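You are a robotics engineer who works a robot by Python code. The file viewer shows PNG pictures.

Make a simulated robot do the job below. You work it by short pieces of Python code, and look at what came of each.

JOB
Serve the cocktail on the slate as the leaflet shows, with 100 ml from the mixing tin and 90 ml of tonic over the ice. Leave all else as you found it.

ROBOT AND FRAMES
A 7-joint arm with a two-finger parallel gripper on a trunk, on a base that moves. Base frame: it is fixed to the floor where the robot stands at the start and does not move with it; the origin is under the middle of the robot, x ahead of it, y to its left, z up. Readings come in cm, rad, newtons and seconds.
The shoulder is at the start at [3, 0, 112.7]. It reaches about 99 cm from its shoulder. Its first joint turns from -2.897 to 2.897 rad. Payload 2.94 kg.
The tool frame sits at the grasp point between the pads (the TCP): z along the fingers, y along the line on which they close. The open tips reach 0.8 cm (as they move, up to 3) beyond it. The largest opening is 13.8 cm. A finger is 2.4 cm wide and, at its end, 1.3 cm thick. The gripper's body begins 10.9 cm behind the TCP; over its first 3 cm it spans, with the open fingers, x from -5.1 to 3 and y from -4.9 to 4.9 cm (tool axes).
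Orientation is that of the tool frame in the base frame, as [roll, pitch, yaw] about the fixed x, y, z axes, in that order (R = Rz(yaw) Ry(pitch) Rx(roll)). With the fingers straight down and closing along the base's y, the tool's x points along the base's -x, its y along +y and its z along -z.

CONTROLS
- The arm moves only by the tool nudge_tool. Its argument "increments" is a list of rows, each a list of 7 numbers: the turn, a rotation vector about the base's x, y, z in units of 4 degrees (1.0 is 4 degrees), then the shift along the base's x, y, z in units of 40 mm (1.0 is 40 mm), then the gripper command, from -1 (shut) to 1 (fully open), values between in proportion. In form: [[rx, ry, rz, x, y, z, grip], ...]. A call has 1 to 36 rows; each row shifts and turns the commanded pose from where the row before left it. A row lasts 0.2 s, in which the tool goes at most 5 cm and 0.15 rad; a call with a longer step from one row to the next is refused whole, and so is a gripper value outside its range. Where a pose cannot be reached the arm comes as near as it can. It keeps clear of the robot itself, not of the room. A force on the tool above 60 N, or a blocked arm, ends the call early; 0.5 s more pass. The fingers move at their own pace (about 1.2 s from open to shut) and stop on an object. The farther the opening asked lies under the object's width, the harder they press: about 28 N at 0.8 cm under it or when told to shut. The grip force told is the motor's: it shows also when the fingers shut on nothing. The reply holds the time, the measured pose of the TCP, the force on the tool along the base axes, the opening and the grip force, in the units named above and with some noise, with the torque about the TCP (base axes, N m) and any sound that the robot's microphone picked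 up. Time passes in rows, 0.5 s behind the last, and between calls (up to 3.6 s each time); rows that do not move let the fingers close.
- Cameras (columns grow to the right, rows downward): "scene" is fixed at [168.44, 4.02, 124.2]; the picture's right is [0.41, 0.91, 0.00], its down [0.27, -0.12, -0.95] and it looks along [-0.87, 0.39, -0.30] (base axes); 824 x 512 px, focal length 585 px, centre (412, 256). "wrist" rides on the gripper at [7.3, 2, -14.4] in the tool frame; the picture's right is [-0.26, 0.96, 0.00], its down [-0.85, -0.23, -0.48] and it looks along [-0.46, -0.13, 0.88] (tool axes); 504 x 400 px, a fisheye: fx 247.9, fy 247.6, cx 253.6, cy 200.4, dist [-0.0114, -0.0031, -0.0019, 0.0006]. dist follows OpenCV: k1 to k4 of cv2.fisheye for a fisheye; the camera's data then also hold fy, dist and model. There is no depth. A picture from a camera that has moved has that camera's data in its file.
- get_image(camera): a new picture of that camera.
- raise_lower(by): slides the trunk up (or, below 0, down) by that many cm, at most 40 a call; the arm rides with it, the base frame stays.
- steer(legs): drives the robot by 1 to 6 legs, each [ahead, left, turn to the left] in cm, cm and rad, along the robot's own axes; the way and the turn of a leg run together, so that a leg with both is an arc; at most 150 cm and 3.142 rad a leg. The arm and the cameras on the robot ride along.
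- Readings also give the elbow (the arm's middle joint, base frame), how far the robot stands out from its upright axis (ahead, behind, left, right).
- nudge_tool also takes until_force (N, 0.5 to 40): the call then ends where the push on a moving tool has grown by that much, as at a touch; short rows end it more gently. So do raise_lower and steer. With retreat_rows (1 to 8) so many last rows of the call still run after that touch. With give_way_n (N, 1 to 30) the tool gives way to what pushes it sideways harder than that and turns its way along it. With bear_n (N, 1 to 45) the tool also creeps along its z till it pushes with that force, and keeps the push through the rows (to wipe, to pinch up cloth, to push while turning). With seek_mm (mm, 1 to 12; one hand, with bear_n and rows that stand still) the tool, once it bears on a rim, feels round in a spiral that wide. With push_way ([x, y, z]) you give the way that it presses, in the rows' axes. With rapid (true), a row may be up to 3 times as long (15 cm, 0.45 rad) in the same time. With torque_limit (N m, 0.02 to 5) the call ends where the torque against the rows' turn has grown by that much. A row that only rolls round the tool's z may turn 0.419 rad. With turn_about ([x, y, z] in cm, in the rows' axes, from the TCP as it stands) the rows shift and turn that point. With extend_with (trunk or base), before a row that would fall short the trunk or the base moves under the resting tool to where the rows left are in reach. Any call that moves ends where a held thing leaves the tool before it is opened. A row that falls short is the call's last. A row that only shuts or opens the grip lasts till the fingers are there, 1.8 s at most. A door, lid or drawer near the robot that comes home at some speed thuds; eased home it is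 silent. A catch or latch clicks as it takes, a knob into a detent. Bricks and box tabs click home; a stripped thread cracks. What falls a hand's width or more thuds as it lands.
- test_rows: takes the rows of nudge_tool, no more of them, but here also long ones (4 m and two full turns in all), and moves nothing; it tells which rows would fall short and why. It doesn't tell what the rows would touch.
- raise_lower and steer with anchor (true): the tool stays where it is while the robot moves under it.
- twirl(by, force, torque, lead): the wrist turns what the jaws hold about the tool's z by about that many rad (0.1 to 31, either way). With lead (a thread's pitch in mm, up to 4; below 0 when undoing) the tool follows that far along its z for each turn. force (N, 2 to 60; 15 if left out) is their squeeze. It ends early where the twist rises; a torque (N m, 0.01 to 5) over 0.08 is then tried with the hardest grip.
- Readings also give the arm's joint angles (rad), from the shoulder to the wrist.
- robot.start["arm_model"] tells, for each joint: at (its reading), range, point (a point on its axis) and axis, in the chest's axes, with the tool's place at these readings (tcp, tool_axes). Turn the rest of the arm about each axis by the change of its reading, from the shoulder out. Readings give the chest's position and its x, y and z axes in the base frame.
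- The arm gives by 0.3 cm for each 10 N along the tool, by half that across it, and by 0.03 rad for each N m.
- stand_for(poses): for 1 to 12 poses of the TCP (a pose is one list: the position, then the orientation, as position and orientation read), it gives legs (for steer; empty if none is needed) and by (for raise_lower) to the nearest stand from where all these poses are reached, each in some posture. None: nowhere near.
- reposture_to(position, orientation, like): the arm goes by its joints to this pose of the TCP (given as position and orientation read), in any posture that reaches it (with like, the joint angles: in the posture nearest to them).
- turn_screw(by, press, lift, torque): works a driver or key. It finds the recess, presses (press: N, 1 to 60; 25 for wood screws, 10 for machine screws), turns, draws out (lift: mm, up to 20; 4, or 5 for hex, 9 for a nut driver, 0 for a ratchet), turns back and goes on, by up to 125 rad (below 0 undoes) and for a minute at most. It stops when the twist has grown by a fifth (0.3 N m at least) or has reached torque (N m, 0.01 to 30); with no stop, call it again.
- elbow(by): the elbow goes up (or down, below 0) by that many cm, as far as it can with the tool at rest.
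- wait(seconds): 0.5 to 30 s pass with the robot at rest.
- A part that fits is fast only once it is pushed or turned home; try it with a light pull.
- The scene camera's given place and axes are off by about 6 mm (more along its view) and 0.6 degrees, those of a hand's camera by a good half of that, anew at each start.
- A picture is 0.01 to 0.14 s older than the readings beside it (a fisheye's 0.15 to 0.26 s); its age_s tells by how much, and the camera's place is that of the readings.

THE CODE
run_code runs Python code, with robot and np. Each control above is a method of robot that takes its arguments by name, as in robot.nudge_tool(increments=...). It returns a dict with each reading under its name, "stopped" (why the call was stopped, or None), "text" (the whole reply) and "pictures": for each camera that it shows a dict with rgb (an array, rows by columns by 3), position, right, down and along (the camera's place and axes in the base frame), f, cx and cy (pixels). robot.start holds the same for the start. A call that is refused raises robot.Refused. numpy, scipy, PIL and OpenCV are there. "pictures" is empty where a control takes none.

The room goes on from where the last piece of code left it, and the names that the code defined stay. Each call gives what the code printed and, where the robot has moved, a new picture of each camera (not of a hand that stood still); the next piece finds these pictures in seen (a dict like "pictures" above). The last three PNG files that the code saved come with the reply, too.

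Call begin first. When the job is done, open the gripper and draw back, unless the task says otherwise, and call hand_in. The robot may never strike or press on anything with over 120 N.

Request:
begin()

```text
The code runs in /workdir/runs/start0.
time: 0.0
position: [46.5, -8.29, 102.94]
orientation: [-3.141, -0.001, 3.14]
ft_force: [0.0, -0.1, -0.8]
torque: [-0.03, -0.04, -0.03]
finger_gap: 13.79
gripper_force: 0.2
joint angles: [0.194, 0.274, 0.005, 1.874, -0.002, 0.993, -0.187]
elbow: [15.83, -2.95, 146.37]
trunk travel left (down, up): [-34.7, 10.7]
robot x, y, heading: [-0.04, -0.37, -0.004]
stands out: [51.5, 28.3, 29.1, 28.3]
chest position: [-0.04, 0.09, 112.71]
chest axes: [[1.0, 0.0, 0.0], [0.0, 1.0, 0.0], [0.0, 0.0, 1.0]]
at 0 s; pictures: scene, wrist
```

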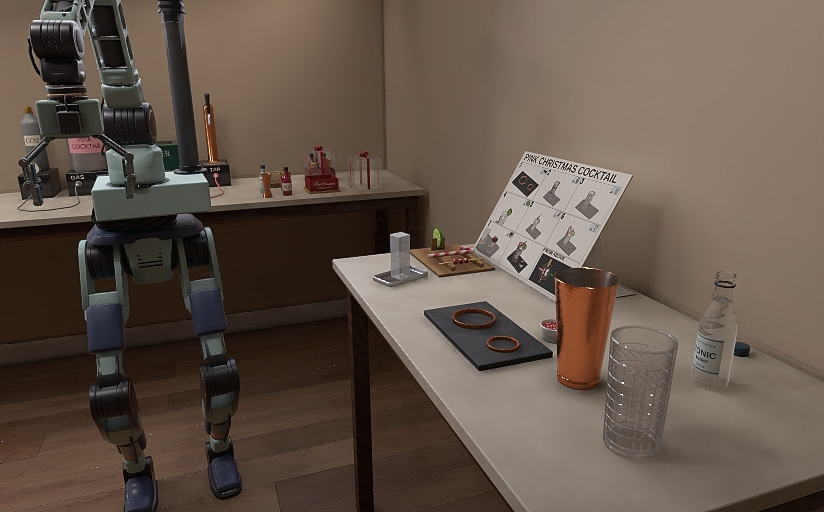

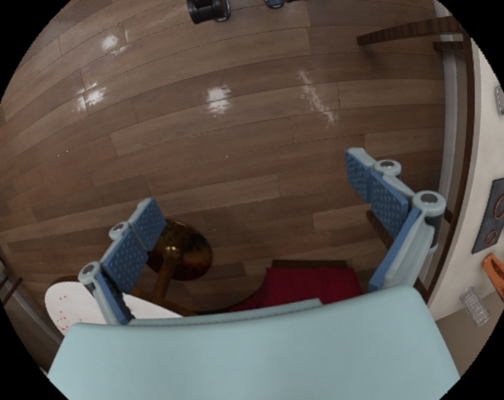

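```python
from PIL import Image
import cv2, json
print(robot.start.keys())
for k,v in robot.start.items():
    if k!='pictures': print(k, v)
for c,p in robot.start['pictures'].items():
    print(c,{k:v for k,v in p.items() if k!='rgb'})
im=robot.start['pictures']['scene']['rgb']
def crop(im,x0,y0,x1,y1,s,name):
    Image.fromarray(im[y0:y1,x0:x1]).resize((int((x1-x0)*s),int((y1-y0)*s)),Image.BICUBIC).save(name)
crop(im,460,140,650,310,6,'a.png')
crop(im,360,210,770,470,3,'b.png')
```

```text
dict_keys(['stopped', 'text', 'time', 'position', 'orientation', 'ft_force', 'torque', 'finger_gap', 'gripper_force', 'joint angles', 'elbow', 'trunk travel left (down, up)', 'robot x, y, heading', 'stands out', 'chest position', 'chest axes', 'pictures', 'arm_model'])
stopped None
text time: 0.0
position: [46.5, -8.29, 102.94]
orientation: [-3.141, -0.001, 3.14]
ft_force: [0.0, -0.1, -0.8]
torque: [-0.03, -0.04, -0.03]
finger_gap: 13.79
gripper_force: 0.2
joint angles: [0.194, 0.274, 0.005, 1.874, -0.002, 0.993, -0.187]
elbow: [15.83, -2.95, 146.37]
trunk travel left (down, up): [-34.7, 10.7]
robot x, y, heading: [-0.04, -0.37, -0.004]
stands out: [51.5, 28.3, 29.1, 28.3]
chest position: [-0.04, 0.09, 112.71]
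chest axes: [[1.0, 0.0, 0.0], [0.0, 1.0, 0.0], [0.0, 0.0, 1.0]]
time 0.0
position [46.5, -8.29, 102.94]
orientation [-3.141, -0.001, 3.14]
ft_force [0.0, -0.1, -0.8]
torque [-0.03, -0.04, -0.03]
finger_gap 13.79
gripper_force 0.2
joint angles [0.194, 0.274, 0.005, 1.874, -0.002, 0.993, -0.187]
elbow [15.83, -2.95, 146.37]
trunk travel left (down, up) [-34.7, 10.7]
robot x, y, heading [-0.04, -0.37, -0.004]
stands out [51.5, 28.3, 29.1, 28.3]
chest position [-0.04, 0.09, 112.71]
chest axes [[1.0, 0.0, 0.0], [0.0, 1.0, 0.0], [0.0, 0.0, 1.0]]
arm_model {'at': [0.19321, 0.27367, 0.00559, 1.87379, -0.00227, 0.99397, -0.18658], 'range': [[-2.86234, 2.86234], [-1.46608, 2.05949], [-2.56563, 2.56563], [0.03491, 2.56563], [-2.86234, 2.86234], [-2.00713, 2.00713], [-3.00197, 3.00197]], 'point': [[3.0, 0.0, -14.0], [3.0, 0.0, 0.0], [5.87, -0.56, 10.4], [15.79, -2.48, 33.74], [26.84, -4.58, 30.5], [46.44, -8.29, 17.52], [46.44, -8.29, 10.52]], 'axis': [[0.0, 0.0, -1.0], [0.1921, 0.9814, 0.0], [0.2653, -0.0519, 0.9628], [0.1868, 0.9824, 0.0015], [0.8236, -0.1558, -0.5453], [0.1856, 0.9826, -0.0004], [0.0, -0.0004, -1.0]], 'slides': [False, False, False, False, False, False, False], 'tcp': [46.44, -8.3, -9.68], 'tool_axes': [[-1.0, 0.0001, 0.0], [0.0001, 1.0, -0.0004], [0.0, -0.0004, -1.0]]}
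scene {'position': array([168.44,   4.02, 124.2 ]), 'right': array([0.4087, 0.9127, 0.    ]), 'down': array([ 0.2714, -0.1215, -0.9547]), 'along': array([-0.8714,  0.3902, -0.2974]), 'f': 584.7, 'cx': 412.0, 'cy': 256.0, 'age_s': 0.056}
wrist {'position': array([ 39.24,  -6.23, 117.51]), 'right': array([ 2.623e-01,  9.650e-01, -4.000e-04]), 'down': array([ 0.8484, -0.2304,  0.4764]), 'along': array([ 0.4597, -0.1253, -0.8792]), 'f': 247.9, 'cx': 253.6, 'cy': 200.4, 'fy': 247.6, 'dist': array([-0.0114, -0.0031, -0.0019,  0.0006]), 'model': 'fisheye', 'age_s': 0.21}
at 0 s; pictures: a.png, b.png
```

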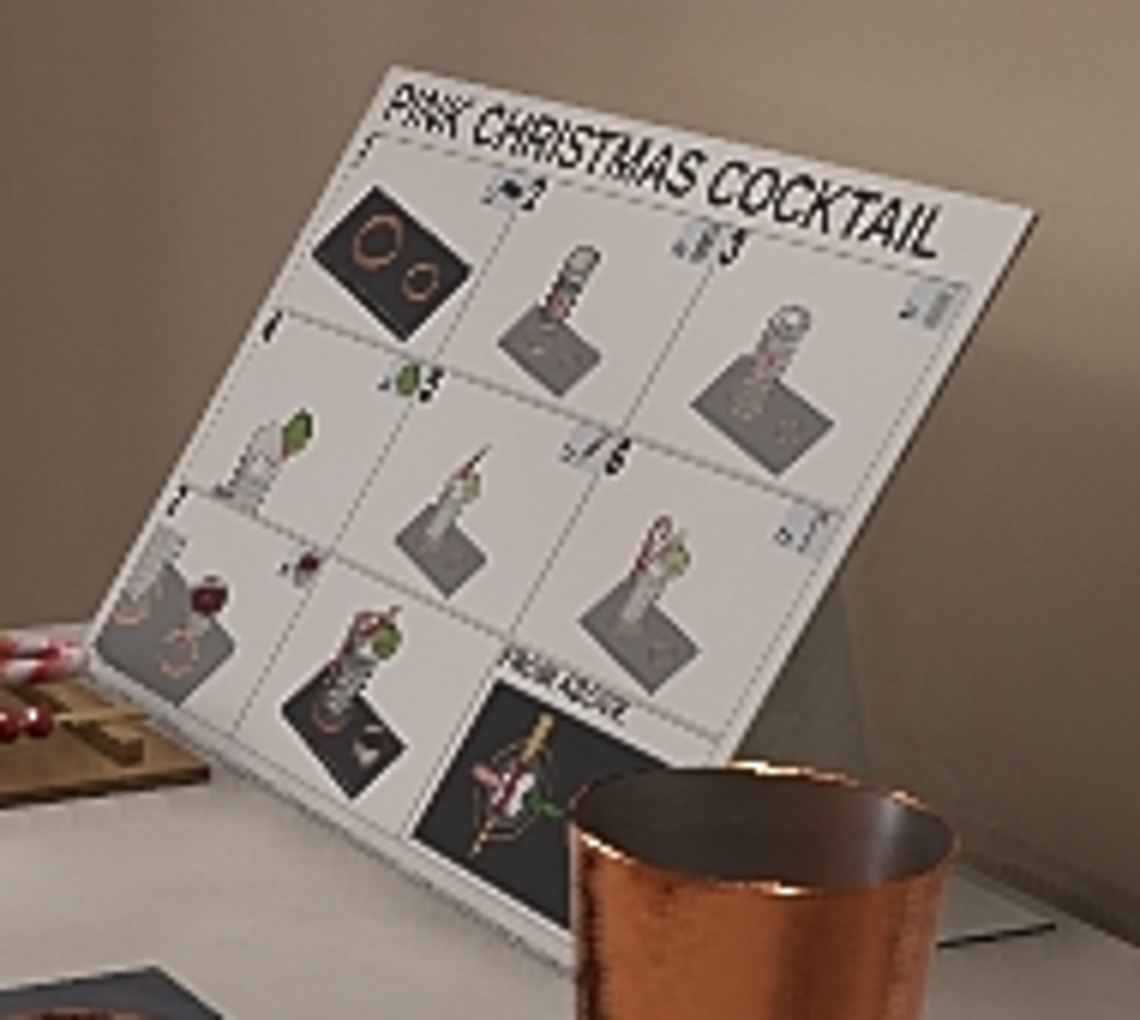

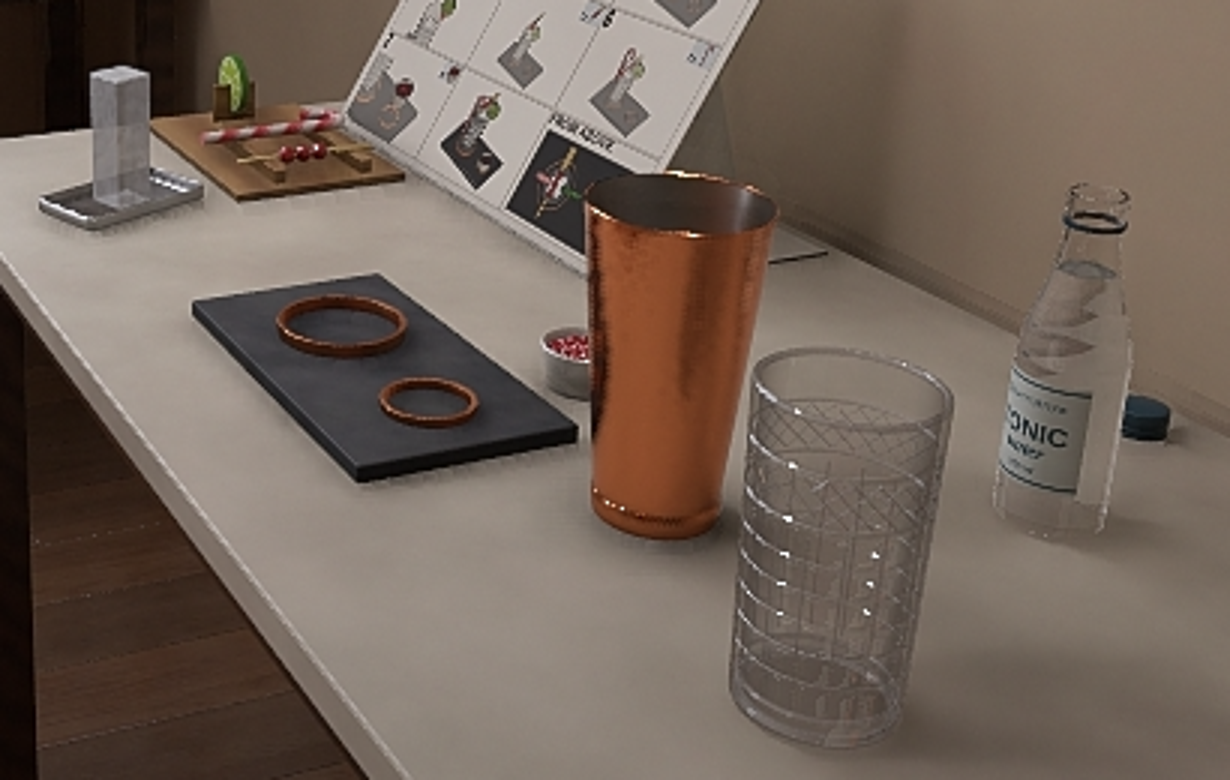

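```python
from scipy.spatial.transform import Rotation as Rot
np.set_printoptions(precision=3,suppress=True,linewidth=150)
def ray(p,u,v):
    if p.get('model')=='fisheye':
        x=(u-p['cx'])/p['f']; y=(v-p['cy'])/p['fy']
        td=np.hypot(x,y); k=p['dist']; t=td
        for i in range(20):
            t=td/(1+k[0]*t**2+k[1]*t**4+k[2]*t**6+k[3]*t**8)
        s=np.sin(t)/td if td>1e-9 else 1
        d=np.array([x*s,y*s,np.cos(t)])
    else:
        d=np.array([(u-p['cx'])/p['f'],(v-p['cy'])/p['f'],1.]); d/=np.linalg.norm(d)
    w=d[0]*np.array(p['right'])+d[1]*np.array(p['down'])+d[2]*np.array(p['along'])
    return np.array(p['position'],float),w/np.linalg.norm(w)
def proj(p,X):
    X=np.atleast_2d(np.array(X,float))-np.array(p['position'])
    x=X@np.array(p['right']);y=X@np.array(p['down']);z=X@np.array(p['along'])
    if p.get('model')=='fisheye':
        r=np.hypot(x,y)+1e-12;t=np.arctan2(r,z);k=p['dist']
        td=t*(1+k[0]*t**2+k[1]*t**4+k[2]*t**6+k[3]*t**8)
        return np.stack([p['cx']+p['f']*td*x/r,p['cy']+p['fy']*td*y/r],1)
    return np.stack([p['cx']+p['f']*x/z,p['cy']+p['f']*y/z],1)
def onz(p,u,v,z):
    o,d=ray(p,u,v); return o+d*(z-o[2])/d[2]
def tri(*obs):
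    A=np.zeros((3,3));b=np.zeros(3);R=[]
    for p,u,v in obs:
        o,d=ray(p,u,v);M=np.eye(3)-np.outer(d,d);A+=M;b+=M@o;R.append((o,M))
    X=np.linalg.solve(A,b)
    return X,[round(float(np.linalg.norm(M@(X-o))),2) for o,M in R]
S0=robot.start['pictures']['scene'];W0=robot.start['pictures']['wrist']
crop(W0['rgb'],424,60,504,340,4,'a.png')
print(tri((S0,503,344),(W0,491,237)))
print(tri((S0,479,369),(W0,472,253)))
print(tri((S0,424,311),(W0,493,180)))
print(tri((S0,633,445),(W0,467,294)))
for z in (75,80,85,90):
    print(z,[onz(S0,u,v,z) for u,v in [(333,260),(520,511),(473,319),(633,445),(577,380),(710,382),(400,277)]])
```

```text
(array([90.87 , 55.946, 79.491]), [0.11, 0.11])
(array([95.281, 48.649, 78.499]), [0.05, 0.05])
(array([70.296, 50.396, 78.516]), [0.37, 0.37])
(array([120.824,  56.763,  78.477]), [0.16, 0.16])
75 [array([18.74 , 47.088, 75.   ]), array([121.737,  38.885,  75.   ]), array([70.165, 62.078, 75.   ]), array([117.357,  60.519,  75.   ]), array([99.688, 65.24 , 75.   ]), array([109.316,  85.104,  75.   ]), array([39.385, 58.473, 75.   ])]
80 [array([33.954, 42.711, 80.   ]), array([126.483,  35.342,  80.   ]), array([80.152, 56.177, 80.   ]), array([122.548,  54.777,  80.   ]), array([106.675,  59.019,  80.   ]), array([115.325,  76.864,  80.   ]), array([52.501, 52.939, 80.   ])]
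85 [array([49.167, 38.334, 85.   ]), array([131.229,  31.798,  85.   ]), array([90.139, 50.277, 85.   ]), array([127.74 ,  49.035,  85.   ]), array([113.662,  52.797,  85.   ]), array([121.333,  68.623,  85.   ]), array([65.616, 47.406, 85.   ])]
90 [array([64.381, 33.958, 90.   ]), array([135.975,  28.255,  90.   ]), array([100.127,  44.377,  90.   ]), array([132.931,  43.294,  90.   ]), array([120.649,  46.576,  90.   ]), array([127.342,  60.383,  90.   ]), array([78.731, 41.872, 90.   ])]
at 0 s; pictures: a.png
```

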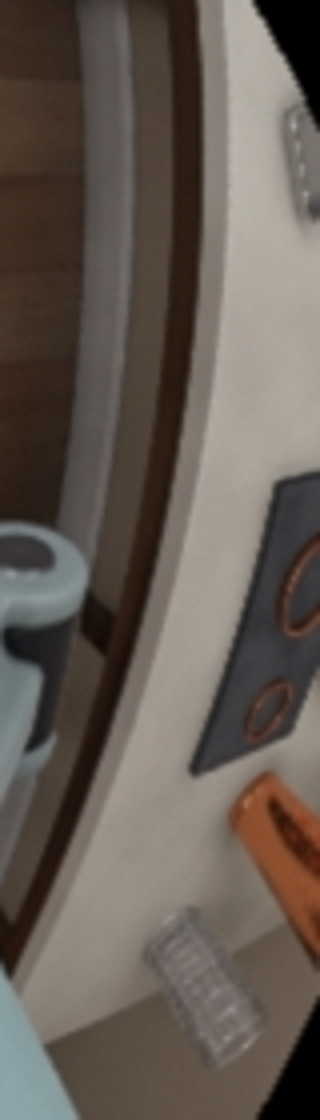

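```python
for n,u,v,z in [('brass',180,250,0),('brass',180,220,0),('brass',212,250,0),('white',60,285,72),('white',150,305,72),('chair',270,263,0),('chair',350,263,0),('chair',270,268,45),('chair',352,268,45),('leg',358,41,0),('leg',370,215,0),('foot',205,15,0),('foot',280,3,0)]:
    print(n,onz(W0,u,v,z))
crop(W0['rgb'],0,0,504,400,2.5,'a.png')
```

```text
brass [123.106 -77.645  -0.   ]
brass [101.992 -67.83    0.   ]
brass [127.772 -57.127   0.   ]
white [ 79.186 -93.854  72.   ]
white [ 91.444 -55.181  72.   ]
chair [147.627 -24.82    0.   ]
chair [165.065  27.91    0.   ]
chair [108.851 -18.324  45.   ]
chair [120.357  15.718  45.   ]
leg [30.374 47.601  0.   ]
leg [128.896  42.467  -0.   ]
foot [  2.372 -19.131   0.   ]
foot [ 5.93  15.121  0.   ]
at 0 s; pictures: a.png
```

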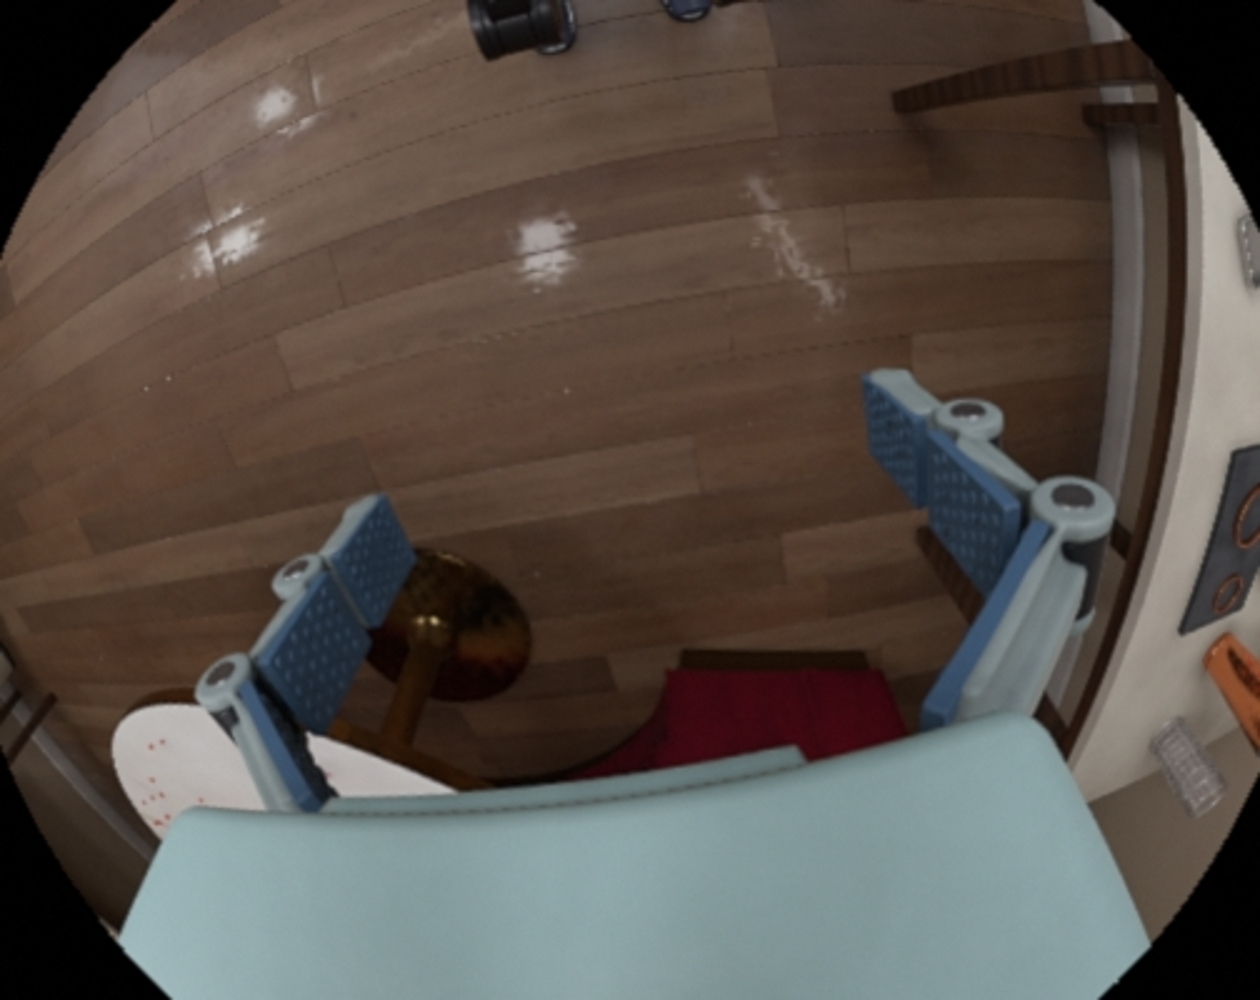

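```python
ST={'r':robot.start,'g':1.0}
def upd(r):
    ST['r']=r; return r
def pose():
    r=ST['r']; return np.array(r['position'],float), Rot.from_euler('xyz',r['orientation'])
def brief(r=None):
    r=r or ST['r']
    print('t',r['time'],'pos',r['position'],'ori',r['orientation'],'F',r['ft_force'],'T',r['torque'],'gap',r['finger_gap'],'gf',r['gripper_force'],'stopped',r['stopped'])
    print('   q',r['joint angles'],'elbow',r['elbow'],'base',r['robot x, y, heading'],'chest',r['chest position'])
    known=('time','position','orientation','ft_force','torque','finger_gap','gripper_force','joint angles','elbow','trunk travel','robot x','stands out','chest ')
    for l in r['text'].split('\n'):
        if l.strip() and not l.startswith(known): print('   >>',l)
def mkrows(p0,R0,p1,R1,g,step=3.0,astep=0.1,n=None):
    dp=np.array(p1,float)-p0; rv=(R1*R0.inv()).as_rotvec()
    if n is None: n=int(max(1,np.ceil(np.linalg.norm(dp)/step),np.ceil(np.linalg.norm(rv)/astep)))
    return [list(rv/n/np.radians(4))+list(dp/n/4)+[g] for i in range(n)]
def run(rows,**kw):
    r=None
    for i in range(0,len(rows),36):
        r=upd(robot.nudge_tool(increments=[[float(x) for x in row] for row in rows[i:i+36]],**kw))
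        if r['stopped']: break
    return r
def move(p=None,R=None,g=None,step=3.0,astep=0.1,show=True,**kw):
    p0,R0=pose()
    if g is not None: ST['g']=g
    rows=mkrows(p0,R0,p0 if p is None else p,R0 if R is None else R,ST['g'],step,astep)
    r=run(rows,**kw)
    if show: brief(r)
    return r
def test(p=None,R=None):
    p0,R0=pose()
    rows=mkrows(p0,R0,p0 if p is None else p,R0 if R is None else R,ST['g'],4,0.12)
    if len(rows)>36: rows=mkrows(p0,R0,p0 if p is None else p,R0 if R is None else R,ST['g'],n=36)
    r=robot.test_rows(increments=[[float(x) for x in row] for row in rows]); print(r['text']); return r
def Rzx(z,x):
    z=np.array(z,float);z/=np.linalg.norm(z);x=np.array(x,float);x=x-z*(x@z);x/=np.linalg.norm(x)
    return Rot.from_matrix(np.stack([x,np.cross(z,x),z],1))
p,R=pose()
move(p+[-4,8,12])
r=upd(robot.steer(legs=[[70,0,0],[0,0,1.495]]));brief()
```

```text
t 1.5 pos [42.38, -0.42, 115.15] ori [-3.139, 0.001, 3.14] F [-0.2, 0.1, 0.7] T [0.0, 0.0, 0.01] gap 13.79 gf 0.1 stopped None
   q [0.08, 0.035, 0.073, 1.81, -0.005, 1.295, -0.003] elbow [7.58, -0.33, 148.46] base [-0.04, -0.37, -0.004] chest [-0.02, 0.08, 112.71]
   >> joints allow a turn about the tool's z of: [2.967, -2.967]
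t 8.9 pos [71.01, 42.15, 115.14] ori [-3.139, 0.001, -1.611] F [1.3, -0.2, -0.1] T [-0.02, 0.0, -0.02] gap 13.79 gf 0.1 stopped None
   q [0.08, 0.035, 0.073, 1.81, -0.005, 1.297, -0.005] elbow [69.14, 7.8, 148.65] base [68.97, -0.02, 1.529] chest [68.91, 0.08, 112.61]
at 9 s; pictures: scene, wrist
```

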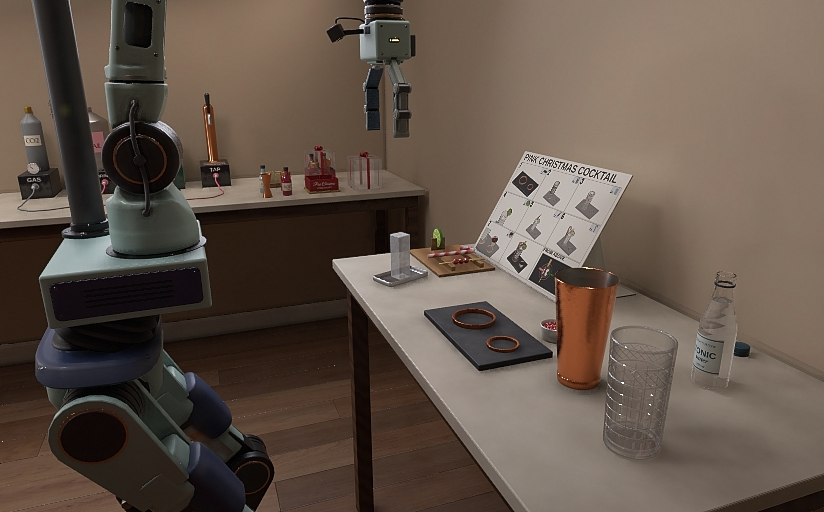

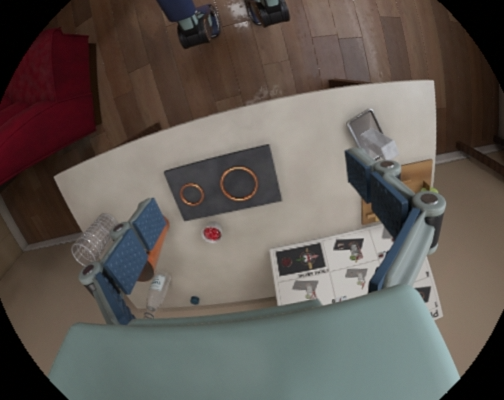

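```python
S1=seen['scene'];W1=seen['wrist']
crop(W1['rgb'],40,70,460,330,3,'a.png')
print('BR',onz(W1,270,250,78.5),'BL',onz(S1,475,249,78.5))
print('TL',tri((S1,525,151),(W1,442,317)))
for z in (98,100,102,104): print(onz(S1,633,175,z),onz(S1,525,151,z))
print('table corners',onz(W1,433,80,78),onz(W1,55,176,78), tri((S1,333,260),(W1,433,80)))
print('big ring',tri((S1,473.5,317),(W1,238.5,183.5)))
print('small ring',tri((S1,503,343),(W1,192,194)))
print('cap',tri((S1,741,346),(W1,195,300)))
```

```text
BR [77.586 77.304 78.5  ] BL [35.702 82.325 78.5  ]
TL (array([ 36.63 ,  96.127, 104.327]), [0.16, 0.16])
[ 48.735 123.326  98.   ] [ -6.528 126.415  98.   ]
[ 57.873 114.219 100.   ] [  6.829 117.072 100.   ]
[ 67.011 105.111 102.   ] [ 20.185 107.728 102.   ]
[ 76.148  96.004 104.   ] [ 33.541  98.385 104.   ]
table corners [26.108 43.304 78.   ] [129.984  36.745  78.   ] (array([26.082, 44.13 , 77.581]), [0.82, 0.82])
big ring (array([79.114, 56.372, 79.744]), [0.5, 0.5])
small ring (array([90.464, 55.724, 79.396]), [0.52, 0.52])
cap (array([107.765,  92.761,  78.684]), [0.9, 0.9])
at 9 s; pictures: a.png
```

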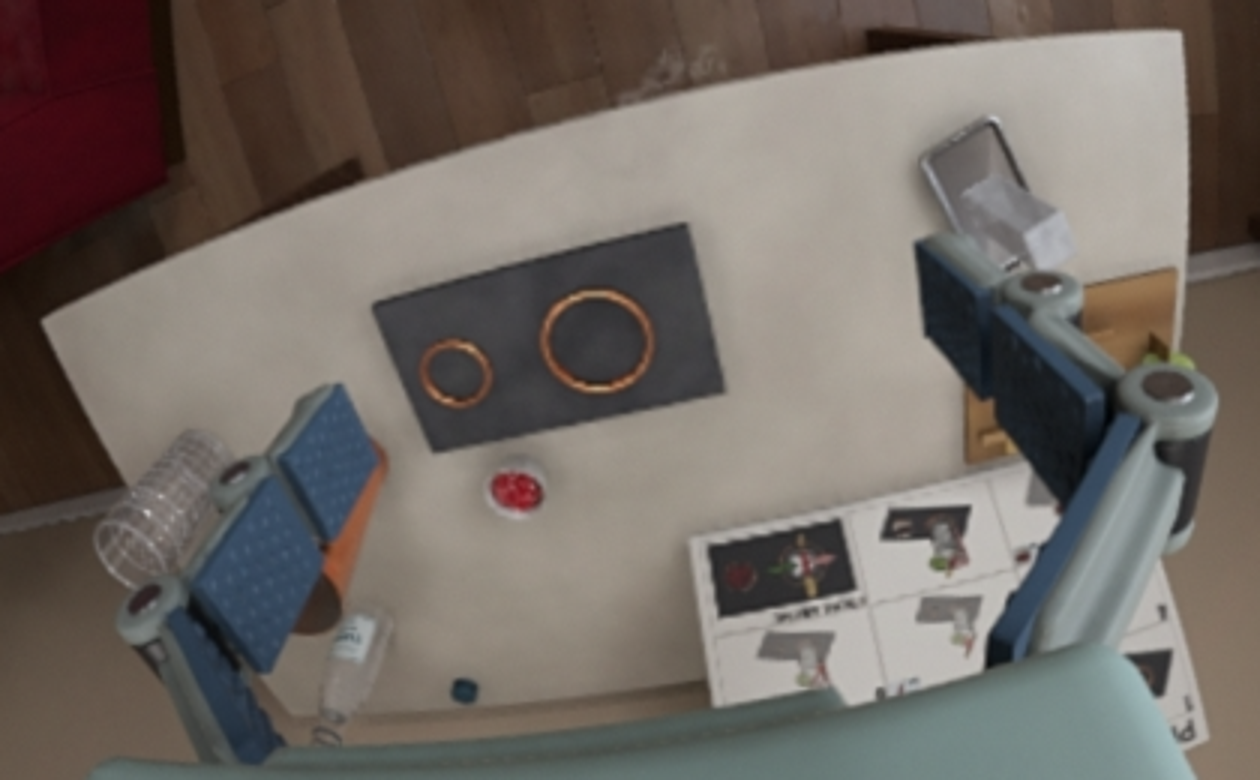

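```python
AM=robot.start['arm_model']
def fk(q,chest=None,axes=None,links=False):
    r=ST['r']
    chest=np.array(r['chest position'] if chest is None else chest,float)
    A=np.array(r['chest axes'] if axes is None else axes,float).T
    R=np.eye(3);t=np.zeros(3);pts=[]
    for i in range(7):
        pt=np.array(AM['point'][i]);ax=np.array(AM['axis'][i]);ax=ax/np.linalg.norm(ax)
        pts.append(chest+A@(R@pt+t))
        Ri=Rot.from_rotvec(ax*(q[i]-AM['at'][i])).as_matrix()
        t=R@(pt-Ri@pt)+t;R=R@Ri
    p=chest+A@(R@np.array(AM['tcp'])+t);Rt=Rot.from_matrix(A@R@np.array(AM['tool_axes']).T)
    return (p,Rt,np.array(pts)) if links else (p,Rt)
p,R=fk(ST['r']['joint angles']);print(p,R.as_euler('xyz'),ST['r']['chest axes'])
# camera mount
p,R=pose();Rm=R.as_matrix()
CT=Rm.T@(W1['position']-p);CR=Rm.T@np.stack([W1['right'],W1['down'],W1['along']],1);print(CT,CR)
LF=np.array([-0.08,-1,0]);LF/=np.linalg.norm(LF)
LN=LF*np.cos(np.radians(30))+np.array([0,0,.5]);LR=np.array([-LF[1],LF[0],0]);LU=np.cross(LN,LR);LC=np.array([57.3,87,91.5])
print(LN,LR,LU)
a=np.radians(45)
Rl=Rzx(-LF*np.sin(a)+np.array([0,0,-np.cos(a)]),[0,0,-1])
cam=LC+LN*29+LU*3
pt=cam-Rl.apply(CT);print(pt,cam)
test(pt,Rl)
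```

```text
[ 71.096  42.302 115.086] [-3.139 -0.    -1.613] [[0.0418, 0.9991, 0.0], [-0.9991, 0.0418, -0.0001], [-0.0001, 0.0, 1.0]]
[  7.057   1.85  -14.472] [[-0.262 -0.849 -0.459]
 [ 0.965 -0.232 -0.124]
 [-0.001 -0.475  0.88 ]]
[-0.069 -0.863  0.5  ] [ 0.997 -0.08   0.   ] [0.04  0.498 0.866]
[ 58.475  78.488 103.355] [ 55.417  63.46  108.598]
every row is in reach
at 9 s; pictures: scene, wrist
```

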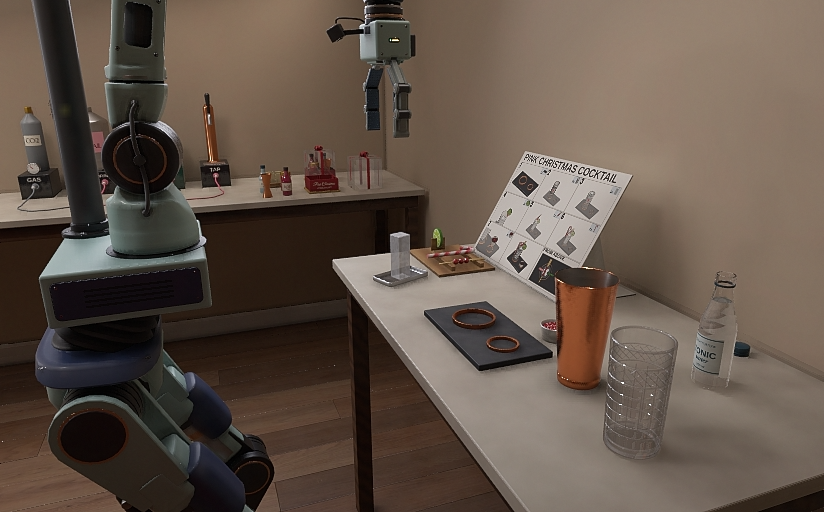

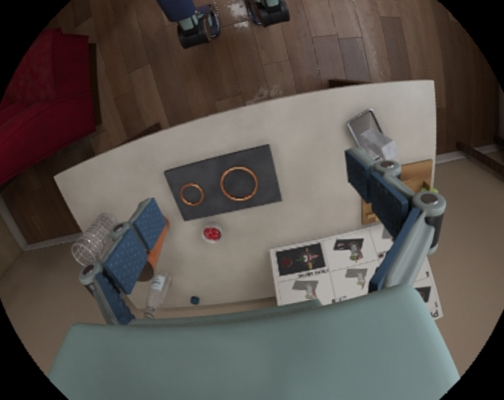

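```python
def snap(cam='wrist',n=1):
    ims=[]
    for i in range(n):
        r=robot.get_image(camera=cam); p=r['pictures'][cam]; ims.append(p['rgb'].astype(np.float32))
    p=dict(p); p['rgb']=np.clip(np.mean(ims,0),0,255).astype(np.uint8); return p
def rect(p,C,ex,ey,w,h,s,name=None,gain=1.0):
    xs=(np.arange(int(w*s))/s-w/2);ys=-(np.arange(int(h*s))/s-h/2)
    X,Y=np.meshgrid(xs,ys)
    P=np.array(C,float)+X[...,None]*np.array(ex,float)+Y[...,None]*np.array(ey,float)
    uv=proj(p,P.reshape(-1,3)).reshape(X.shape+(2,)).astype(np.float32)
    o=cv2.remap(p['rgb'],uv[...,0],uv[...,1],cv2.INTER_CUBIC)
    o=np.clip(o*gain,0,255).astype(np.uint8)
    if name: Image.fromarray(o).save(name)
    return o
move(pt,Rl)
robot.wait(seconds=0.5)
W2=snap(n=3)
rect(W2,LC,LR,LU,48,36,26,'a.png',1.2);
```

```text
t 12.1 pos [58.38, 78.53, 103.39] ori [3.135, 0.785, -1.656] F [0.0, 0.1, -0.2] T [-0.04, 0.02, 0.02] gap 13.79 gf 0.1 stopped None
   q [-0.354, 0.712, -0.159, 1.408, -0.394, 0.295, 0.649] elbow [61.53, 28.12, 137.9] base [68.97, -0.02, 1.529] chest [68.92, 0.06, 112.62]
   >> joints allow a turn about the tool's z of: [3.491, -4.189]
at 13 s; pictures: scene, wrist, a.png
```

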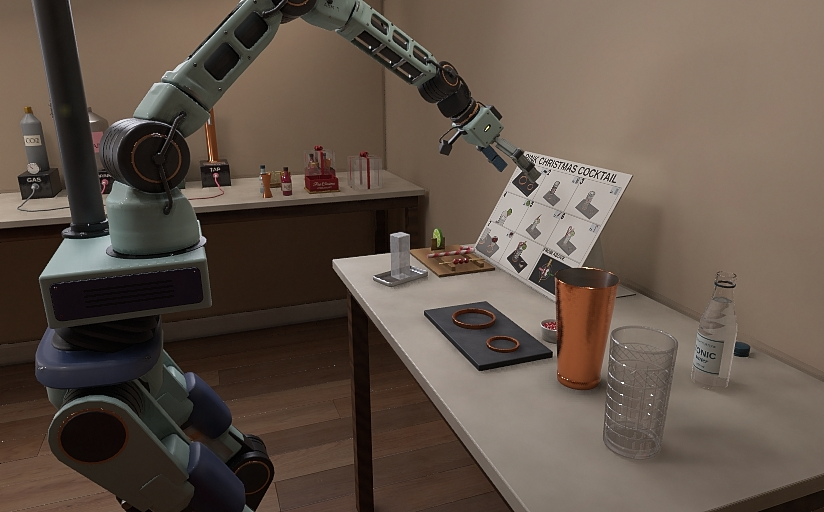

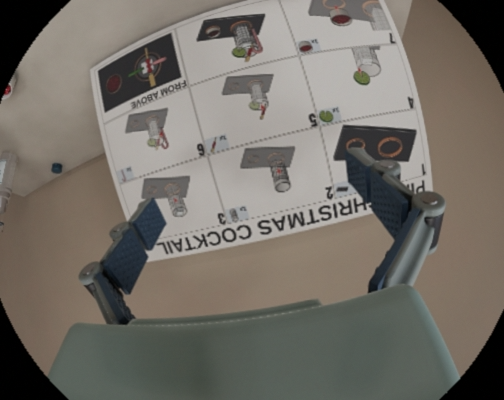

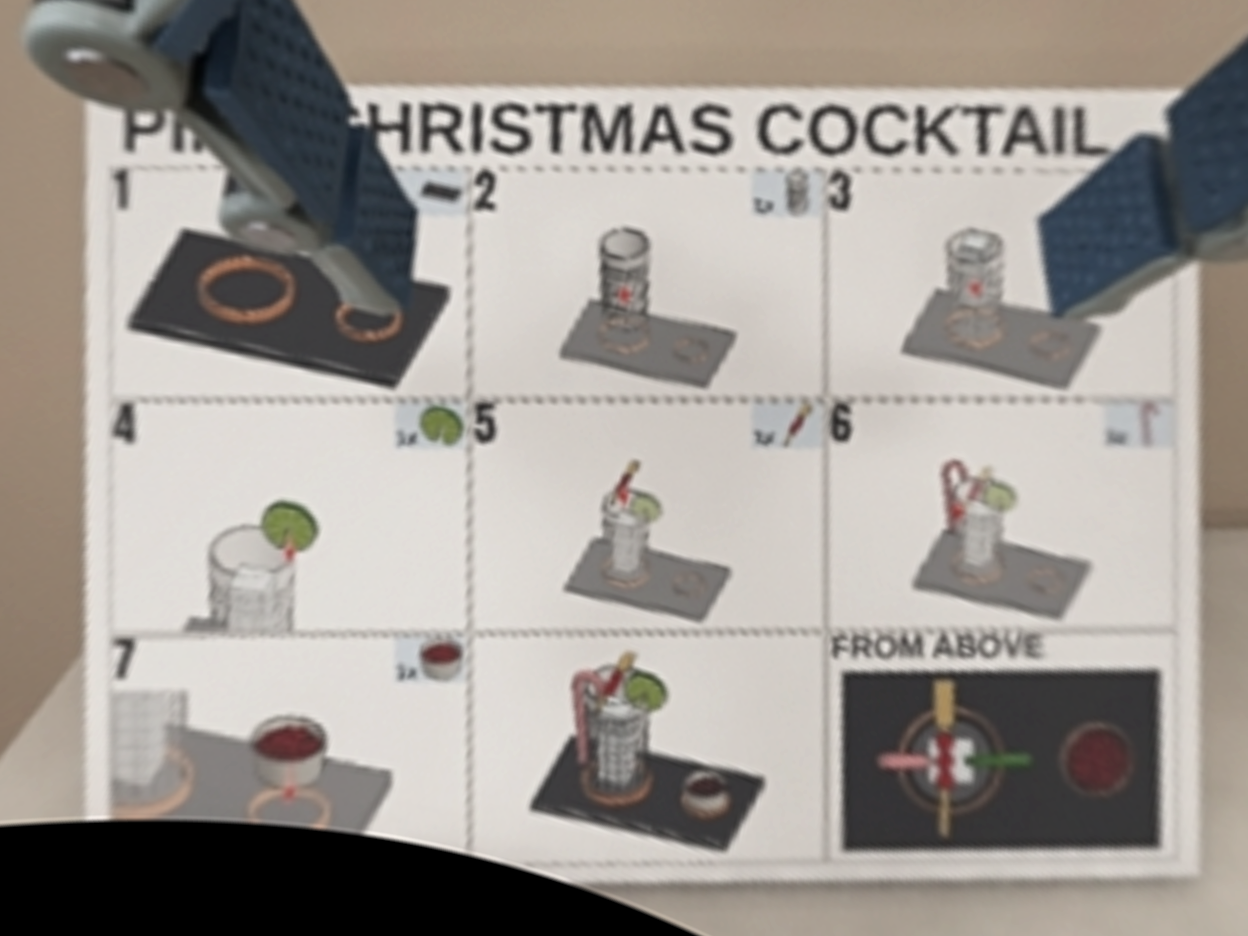

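```python
def leaf_look(u,v,d=20,name='a.png',a=58,w=18,h=13):
    a=np.radians(a)
    Rl=Rzx(-LF*np.sin(a)+np.array([0,0,-np.cos(a)]),[0,0,-1])
    C=LC+LR*u+LU*v
    cam=C+LN*d-LU*3
    pt=cam-Rl.apply(CT)
    print('tcp',pt,'clear',(pt-LC)@LN,'cam',cam)
    move(pt,Rl,show=False); robot.wait(seconds=0.5)
    W=snap(n=3); rect(W,C,LR,LU,w,h,60,name,1.2); return W
Wa=leaf_look(12,-7,21,'a.png',a=45,w=20,h=16)
Wb=leaf_look(0,-6,21,'b.png',a=45,w=18,h=19)
Wc=leaf_look(13,4,20,'c.png',a=55,w=18,h=20)
brief()
```

```text
tcp [70.471 77.958 88.097] clear 5.194695920041352 cam [67.413 62.93  93.34 ]
tcp [58.549 79.413 88.963] clear 5.194695920041341 cam [55.491 64.386 94.206]
tcp [72.029 84.901 99.846] clear 4.968093792253194 cam [ 68.917  69.196 102.366]
t 19.4 pos [71.9, 84.88, 99.94] ori [3.135, 0.967, -1.657] F [0.4, 0.2, 0.7] T [0.01, -0.02, -0.06] gap 13.79 gf 0.1 stopped None
   q [-0.105, 0.862, -0.133, 1.356, -0.403, -0.04, 0.52] elbow [67.9, 32.86, 133.68] base [68.97, -0.02, 1.529] chest [68.91, 0.09, 112.61]
   >> joints allow a turn about the tool's z of: [5.585, -5.76]
at 20 s; pictures: scene, wrist, a.png, b.png, c.png
```

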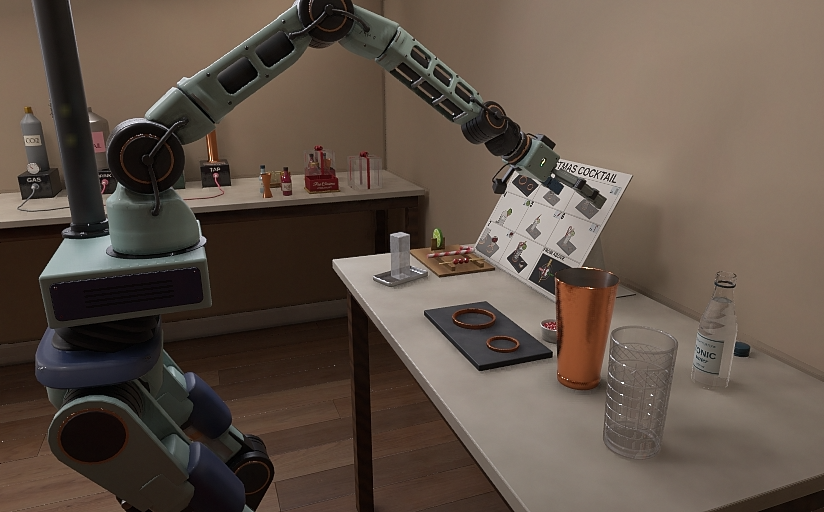

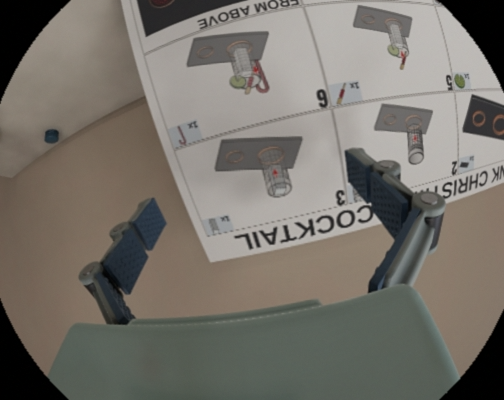

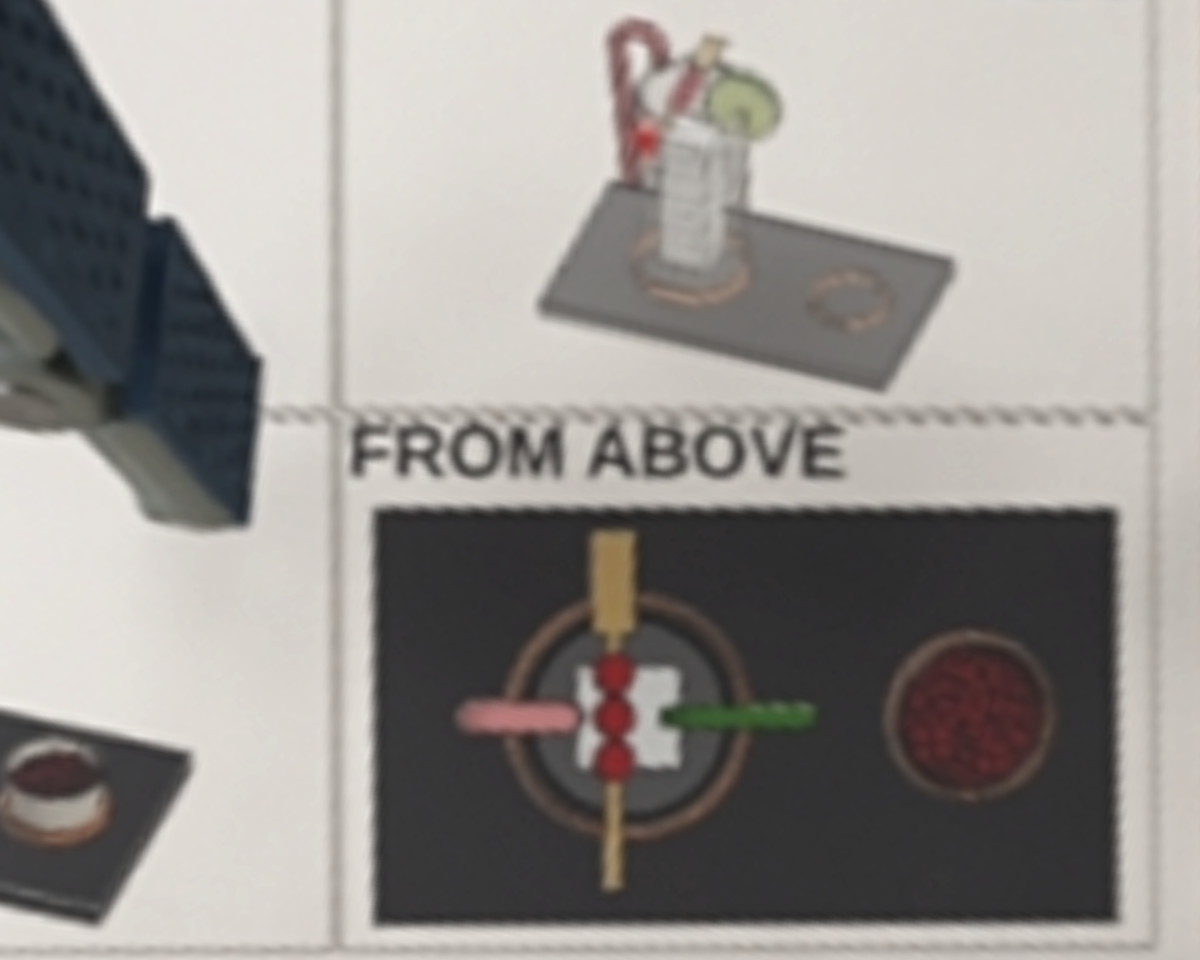

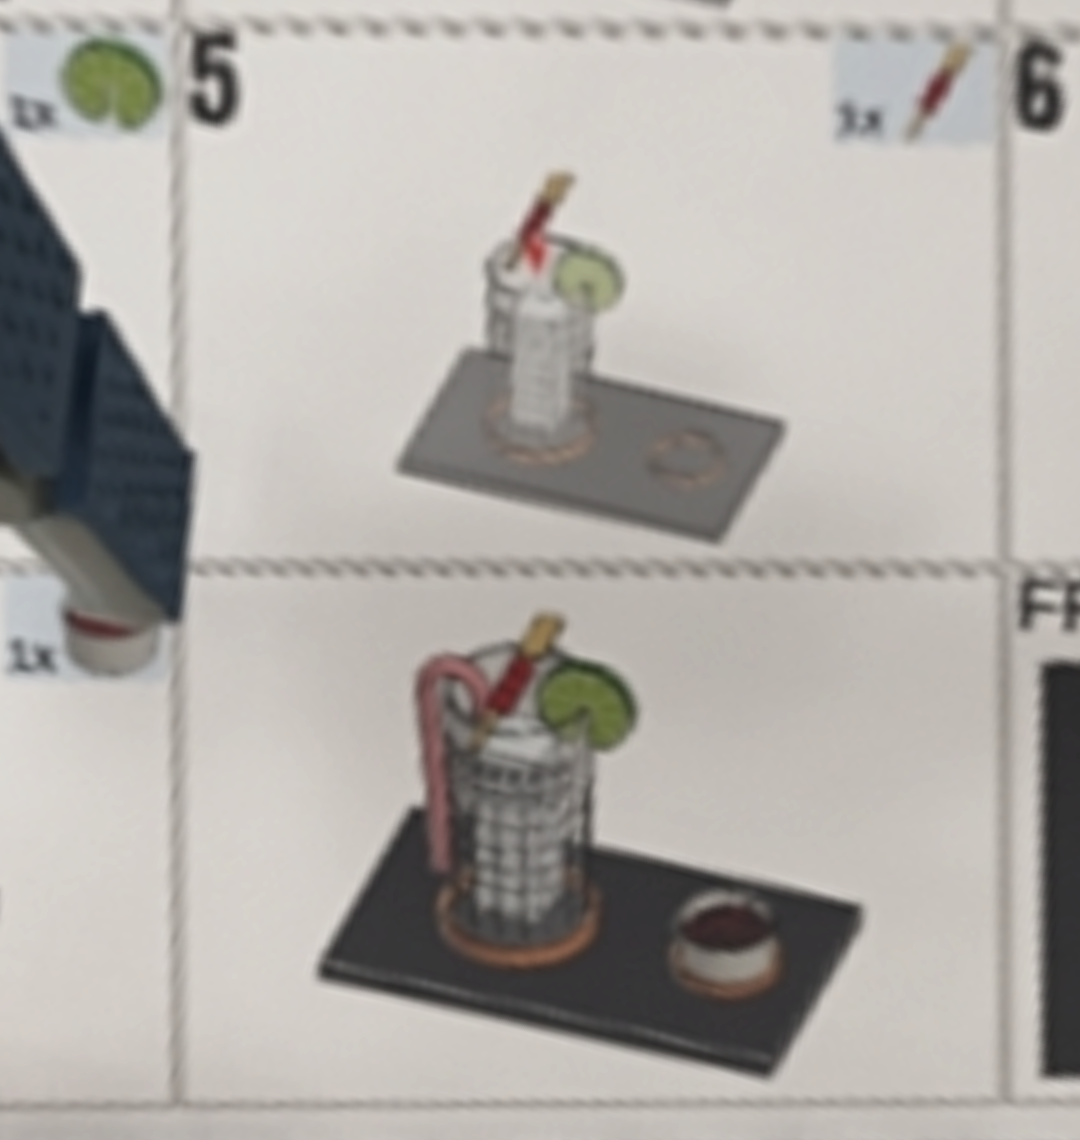

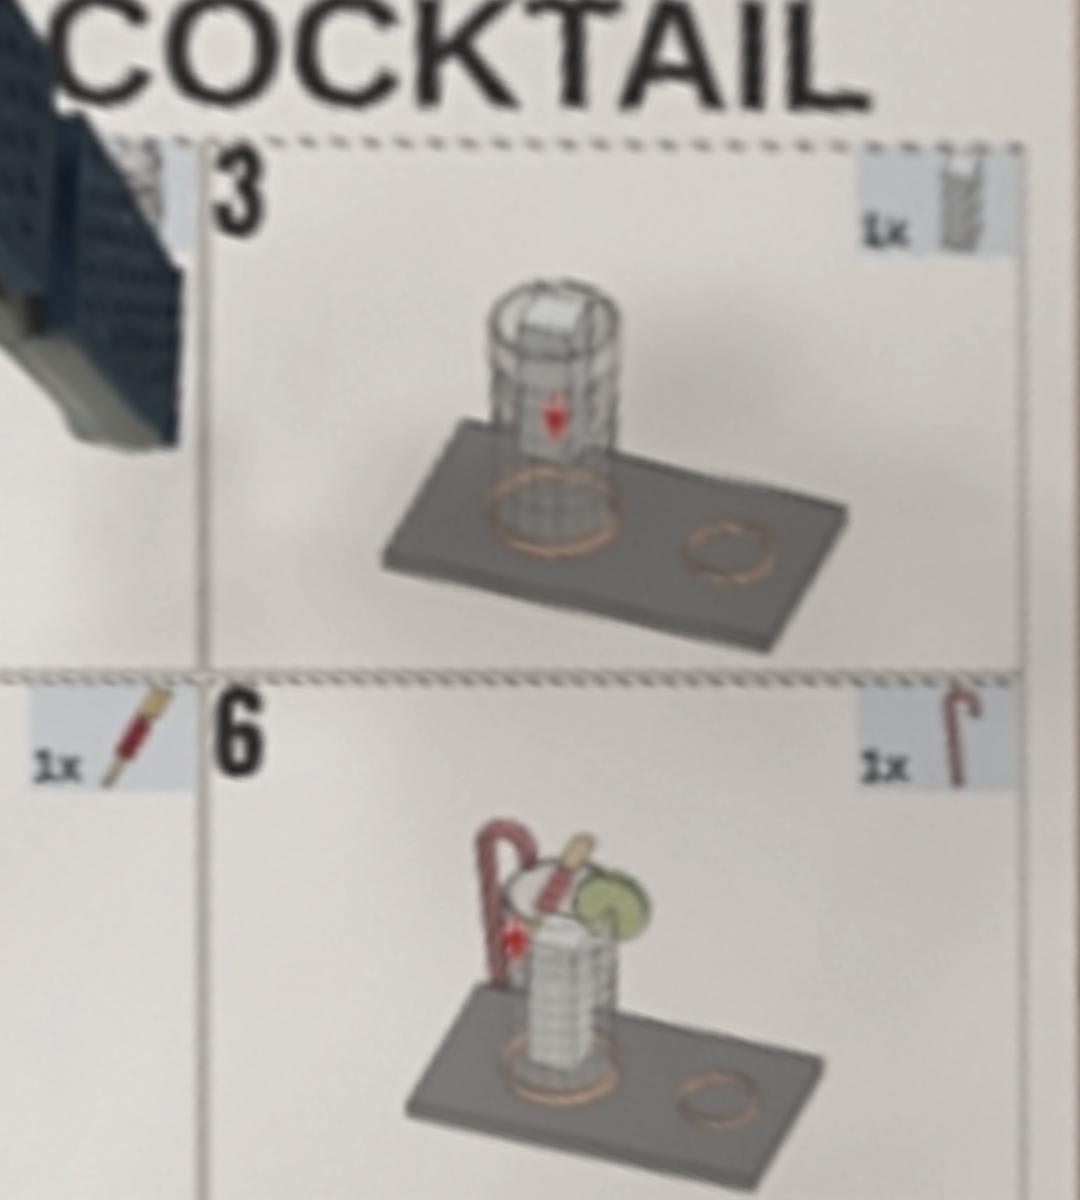

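```python
def Rdown(yaw_deg,tilt=0):
    # yaw = direction of the tool's x (camera side), tilt: z leans away from camera side
    y=np.radians(yaw_deg);x=np.array([np.cos(y),np.sin(y),0]);t=np.radians(tilt)
    return Rzx(-x*np.sin(t)+np.array([0,0,-np.cos(t)]),x*np.cos(t)+np.array([0,0,-np.sin(t)]))
move([65,66,108],Rdown(-90),show=False)
move([40,70,102],Rdown(-90),show=False);robot.wait(seconds=0.5)
W3=snap(n=3)
rect(W3,[40,64,79],[1,0,0],[0,1,0],36,40,28,'a.png',1.2);
crop(W3['rgb'],130,0,400,220,4.5,'b.png')
brief()
```

```text
t 24.2 pos [47.51, 68.63, 103.74] ori [-3.139, 0.001, -1.57] F [-0.5, -0.3, 0.0] T [-0.02, -0.02, 0.01] gap 13.79 gf 0.1 stopped None
   q [-0.325, 1.21, 0.319, 0.216, -0.302, 1.726, 0.347] elbow [58.1, 36.21, 122.32] base [68.97, -0.02, 1.529] chest [68.93, 0.09, 112.56]
   >> out of reach, approached as far as the arm can: row 7 (row 7: the arm is stretched; short by 2.0 cm and 0.0 rad)
   >> joints allow a turn about the tool's z of: [2.618, -3.316]
at 25 s; pictures: scene, wrist, a.png, b.png
```

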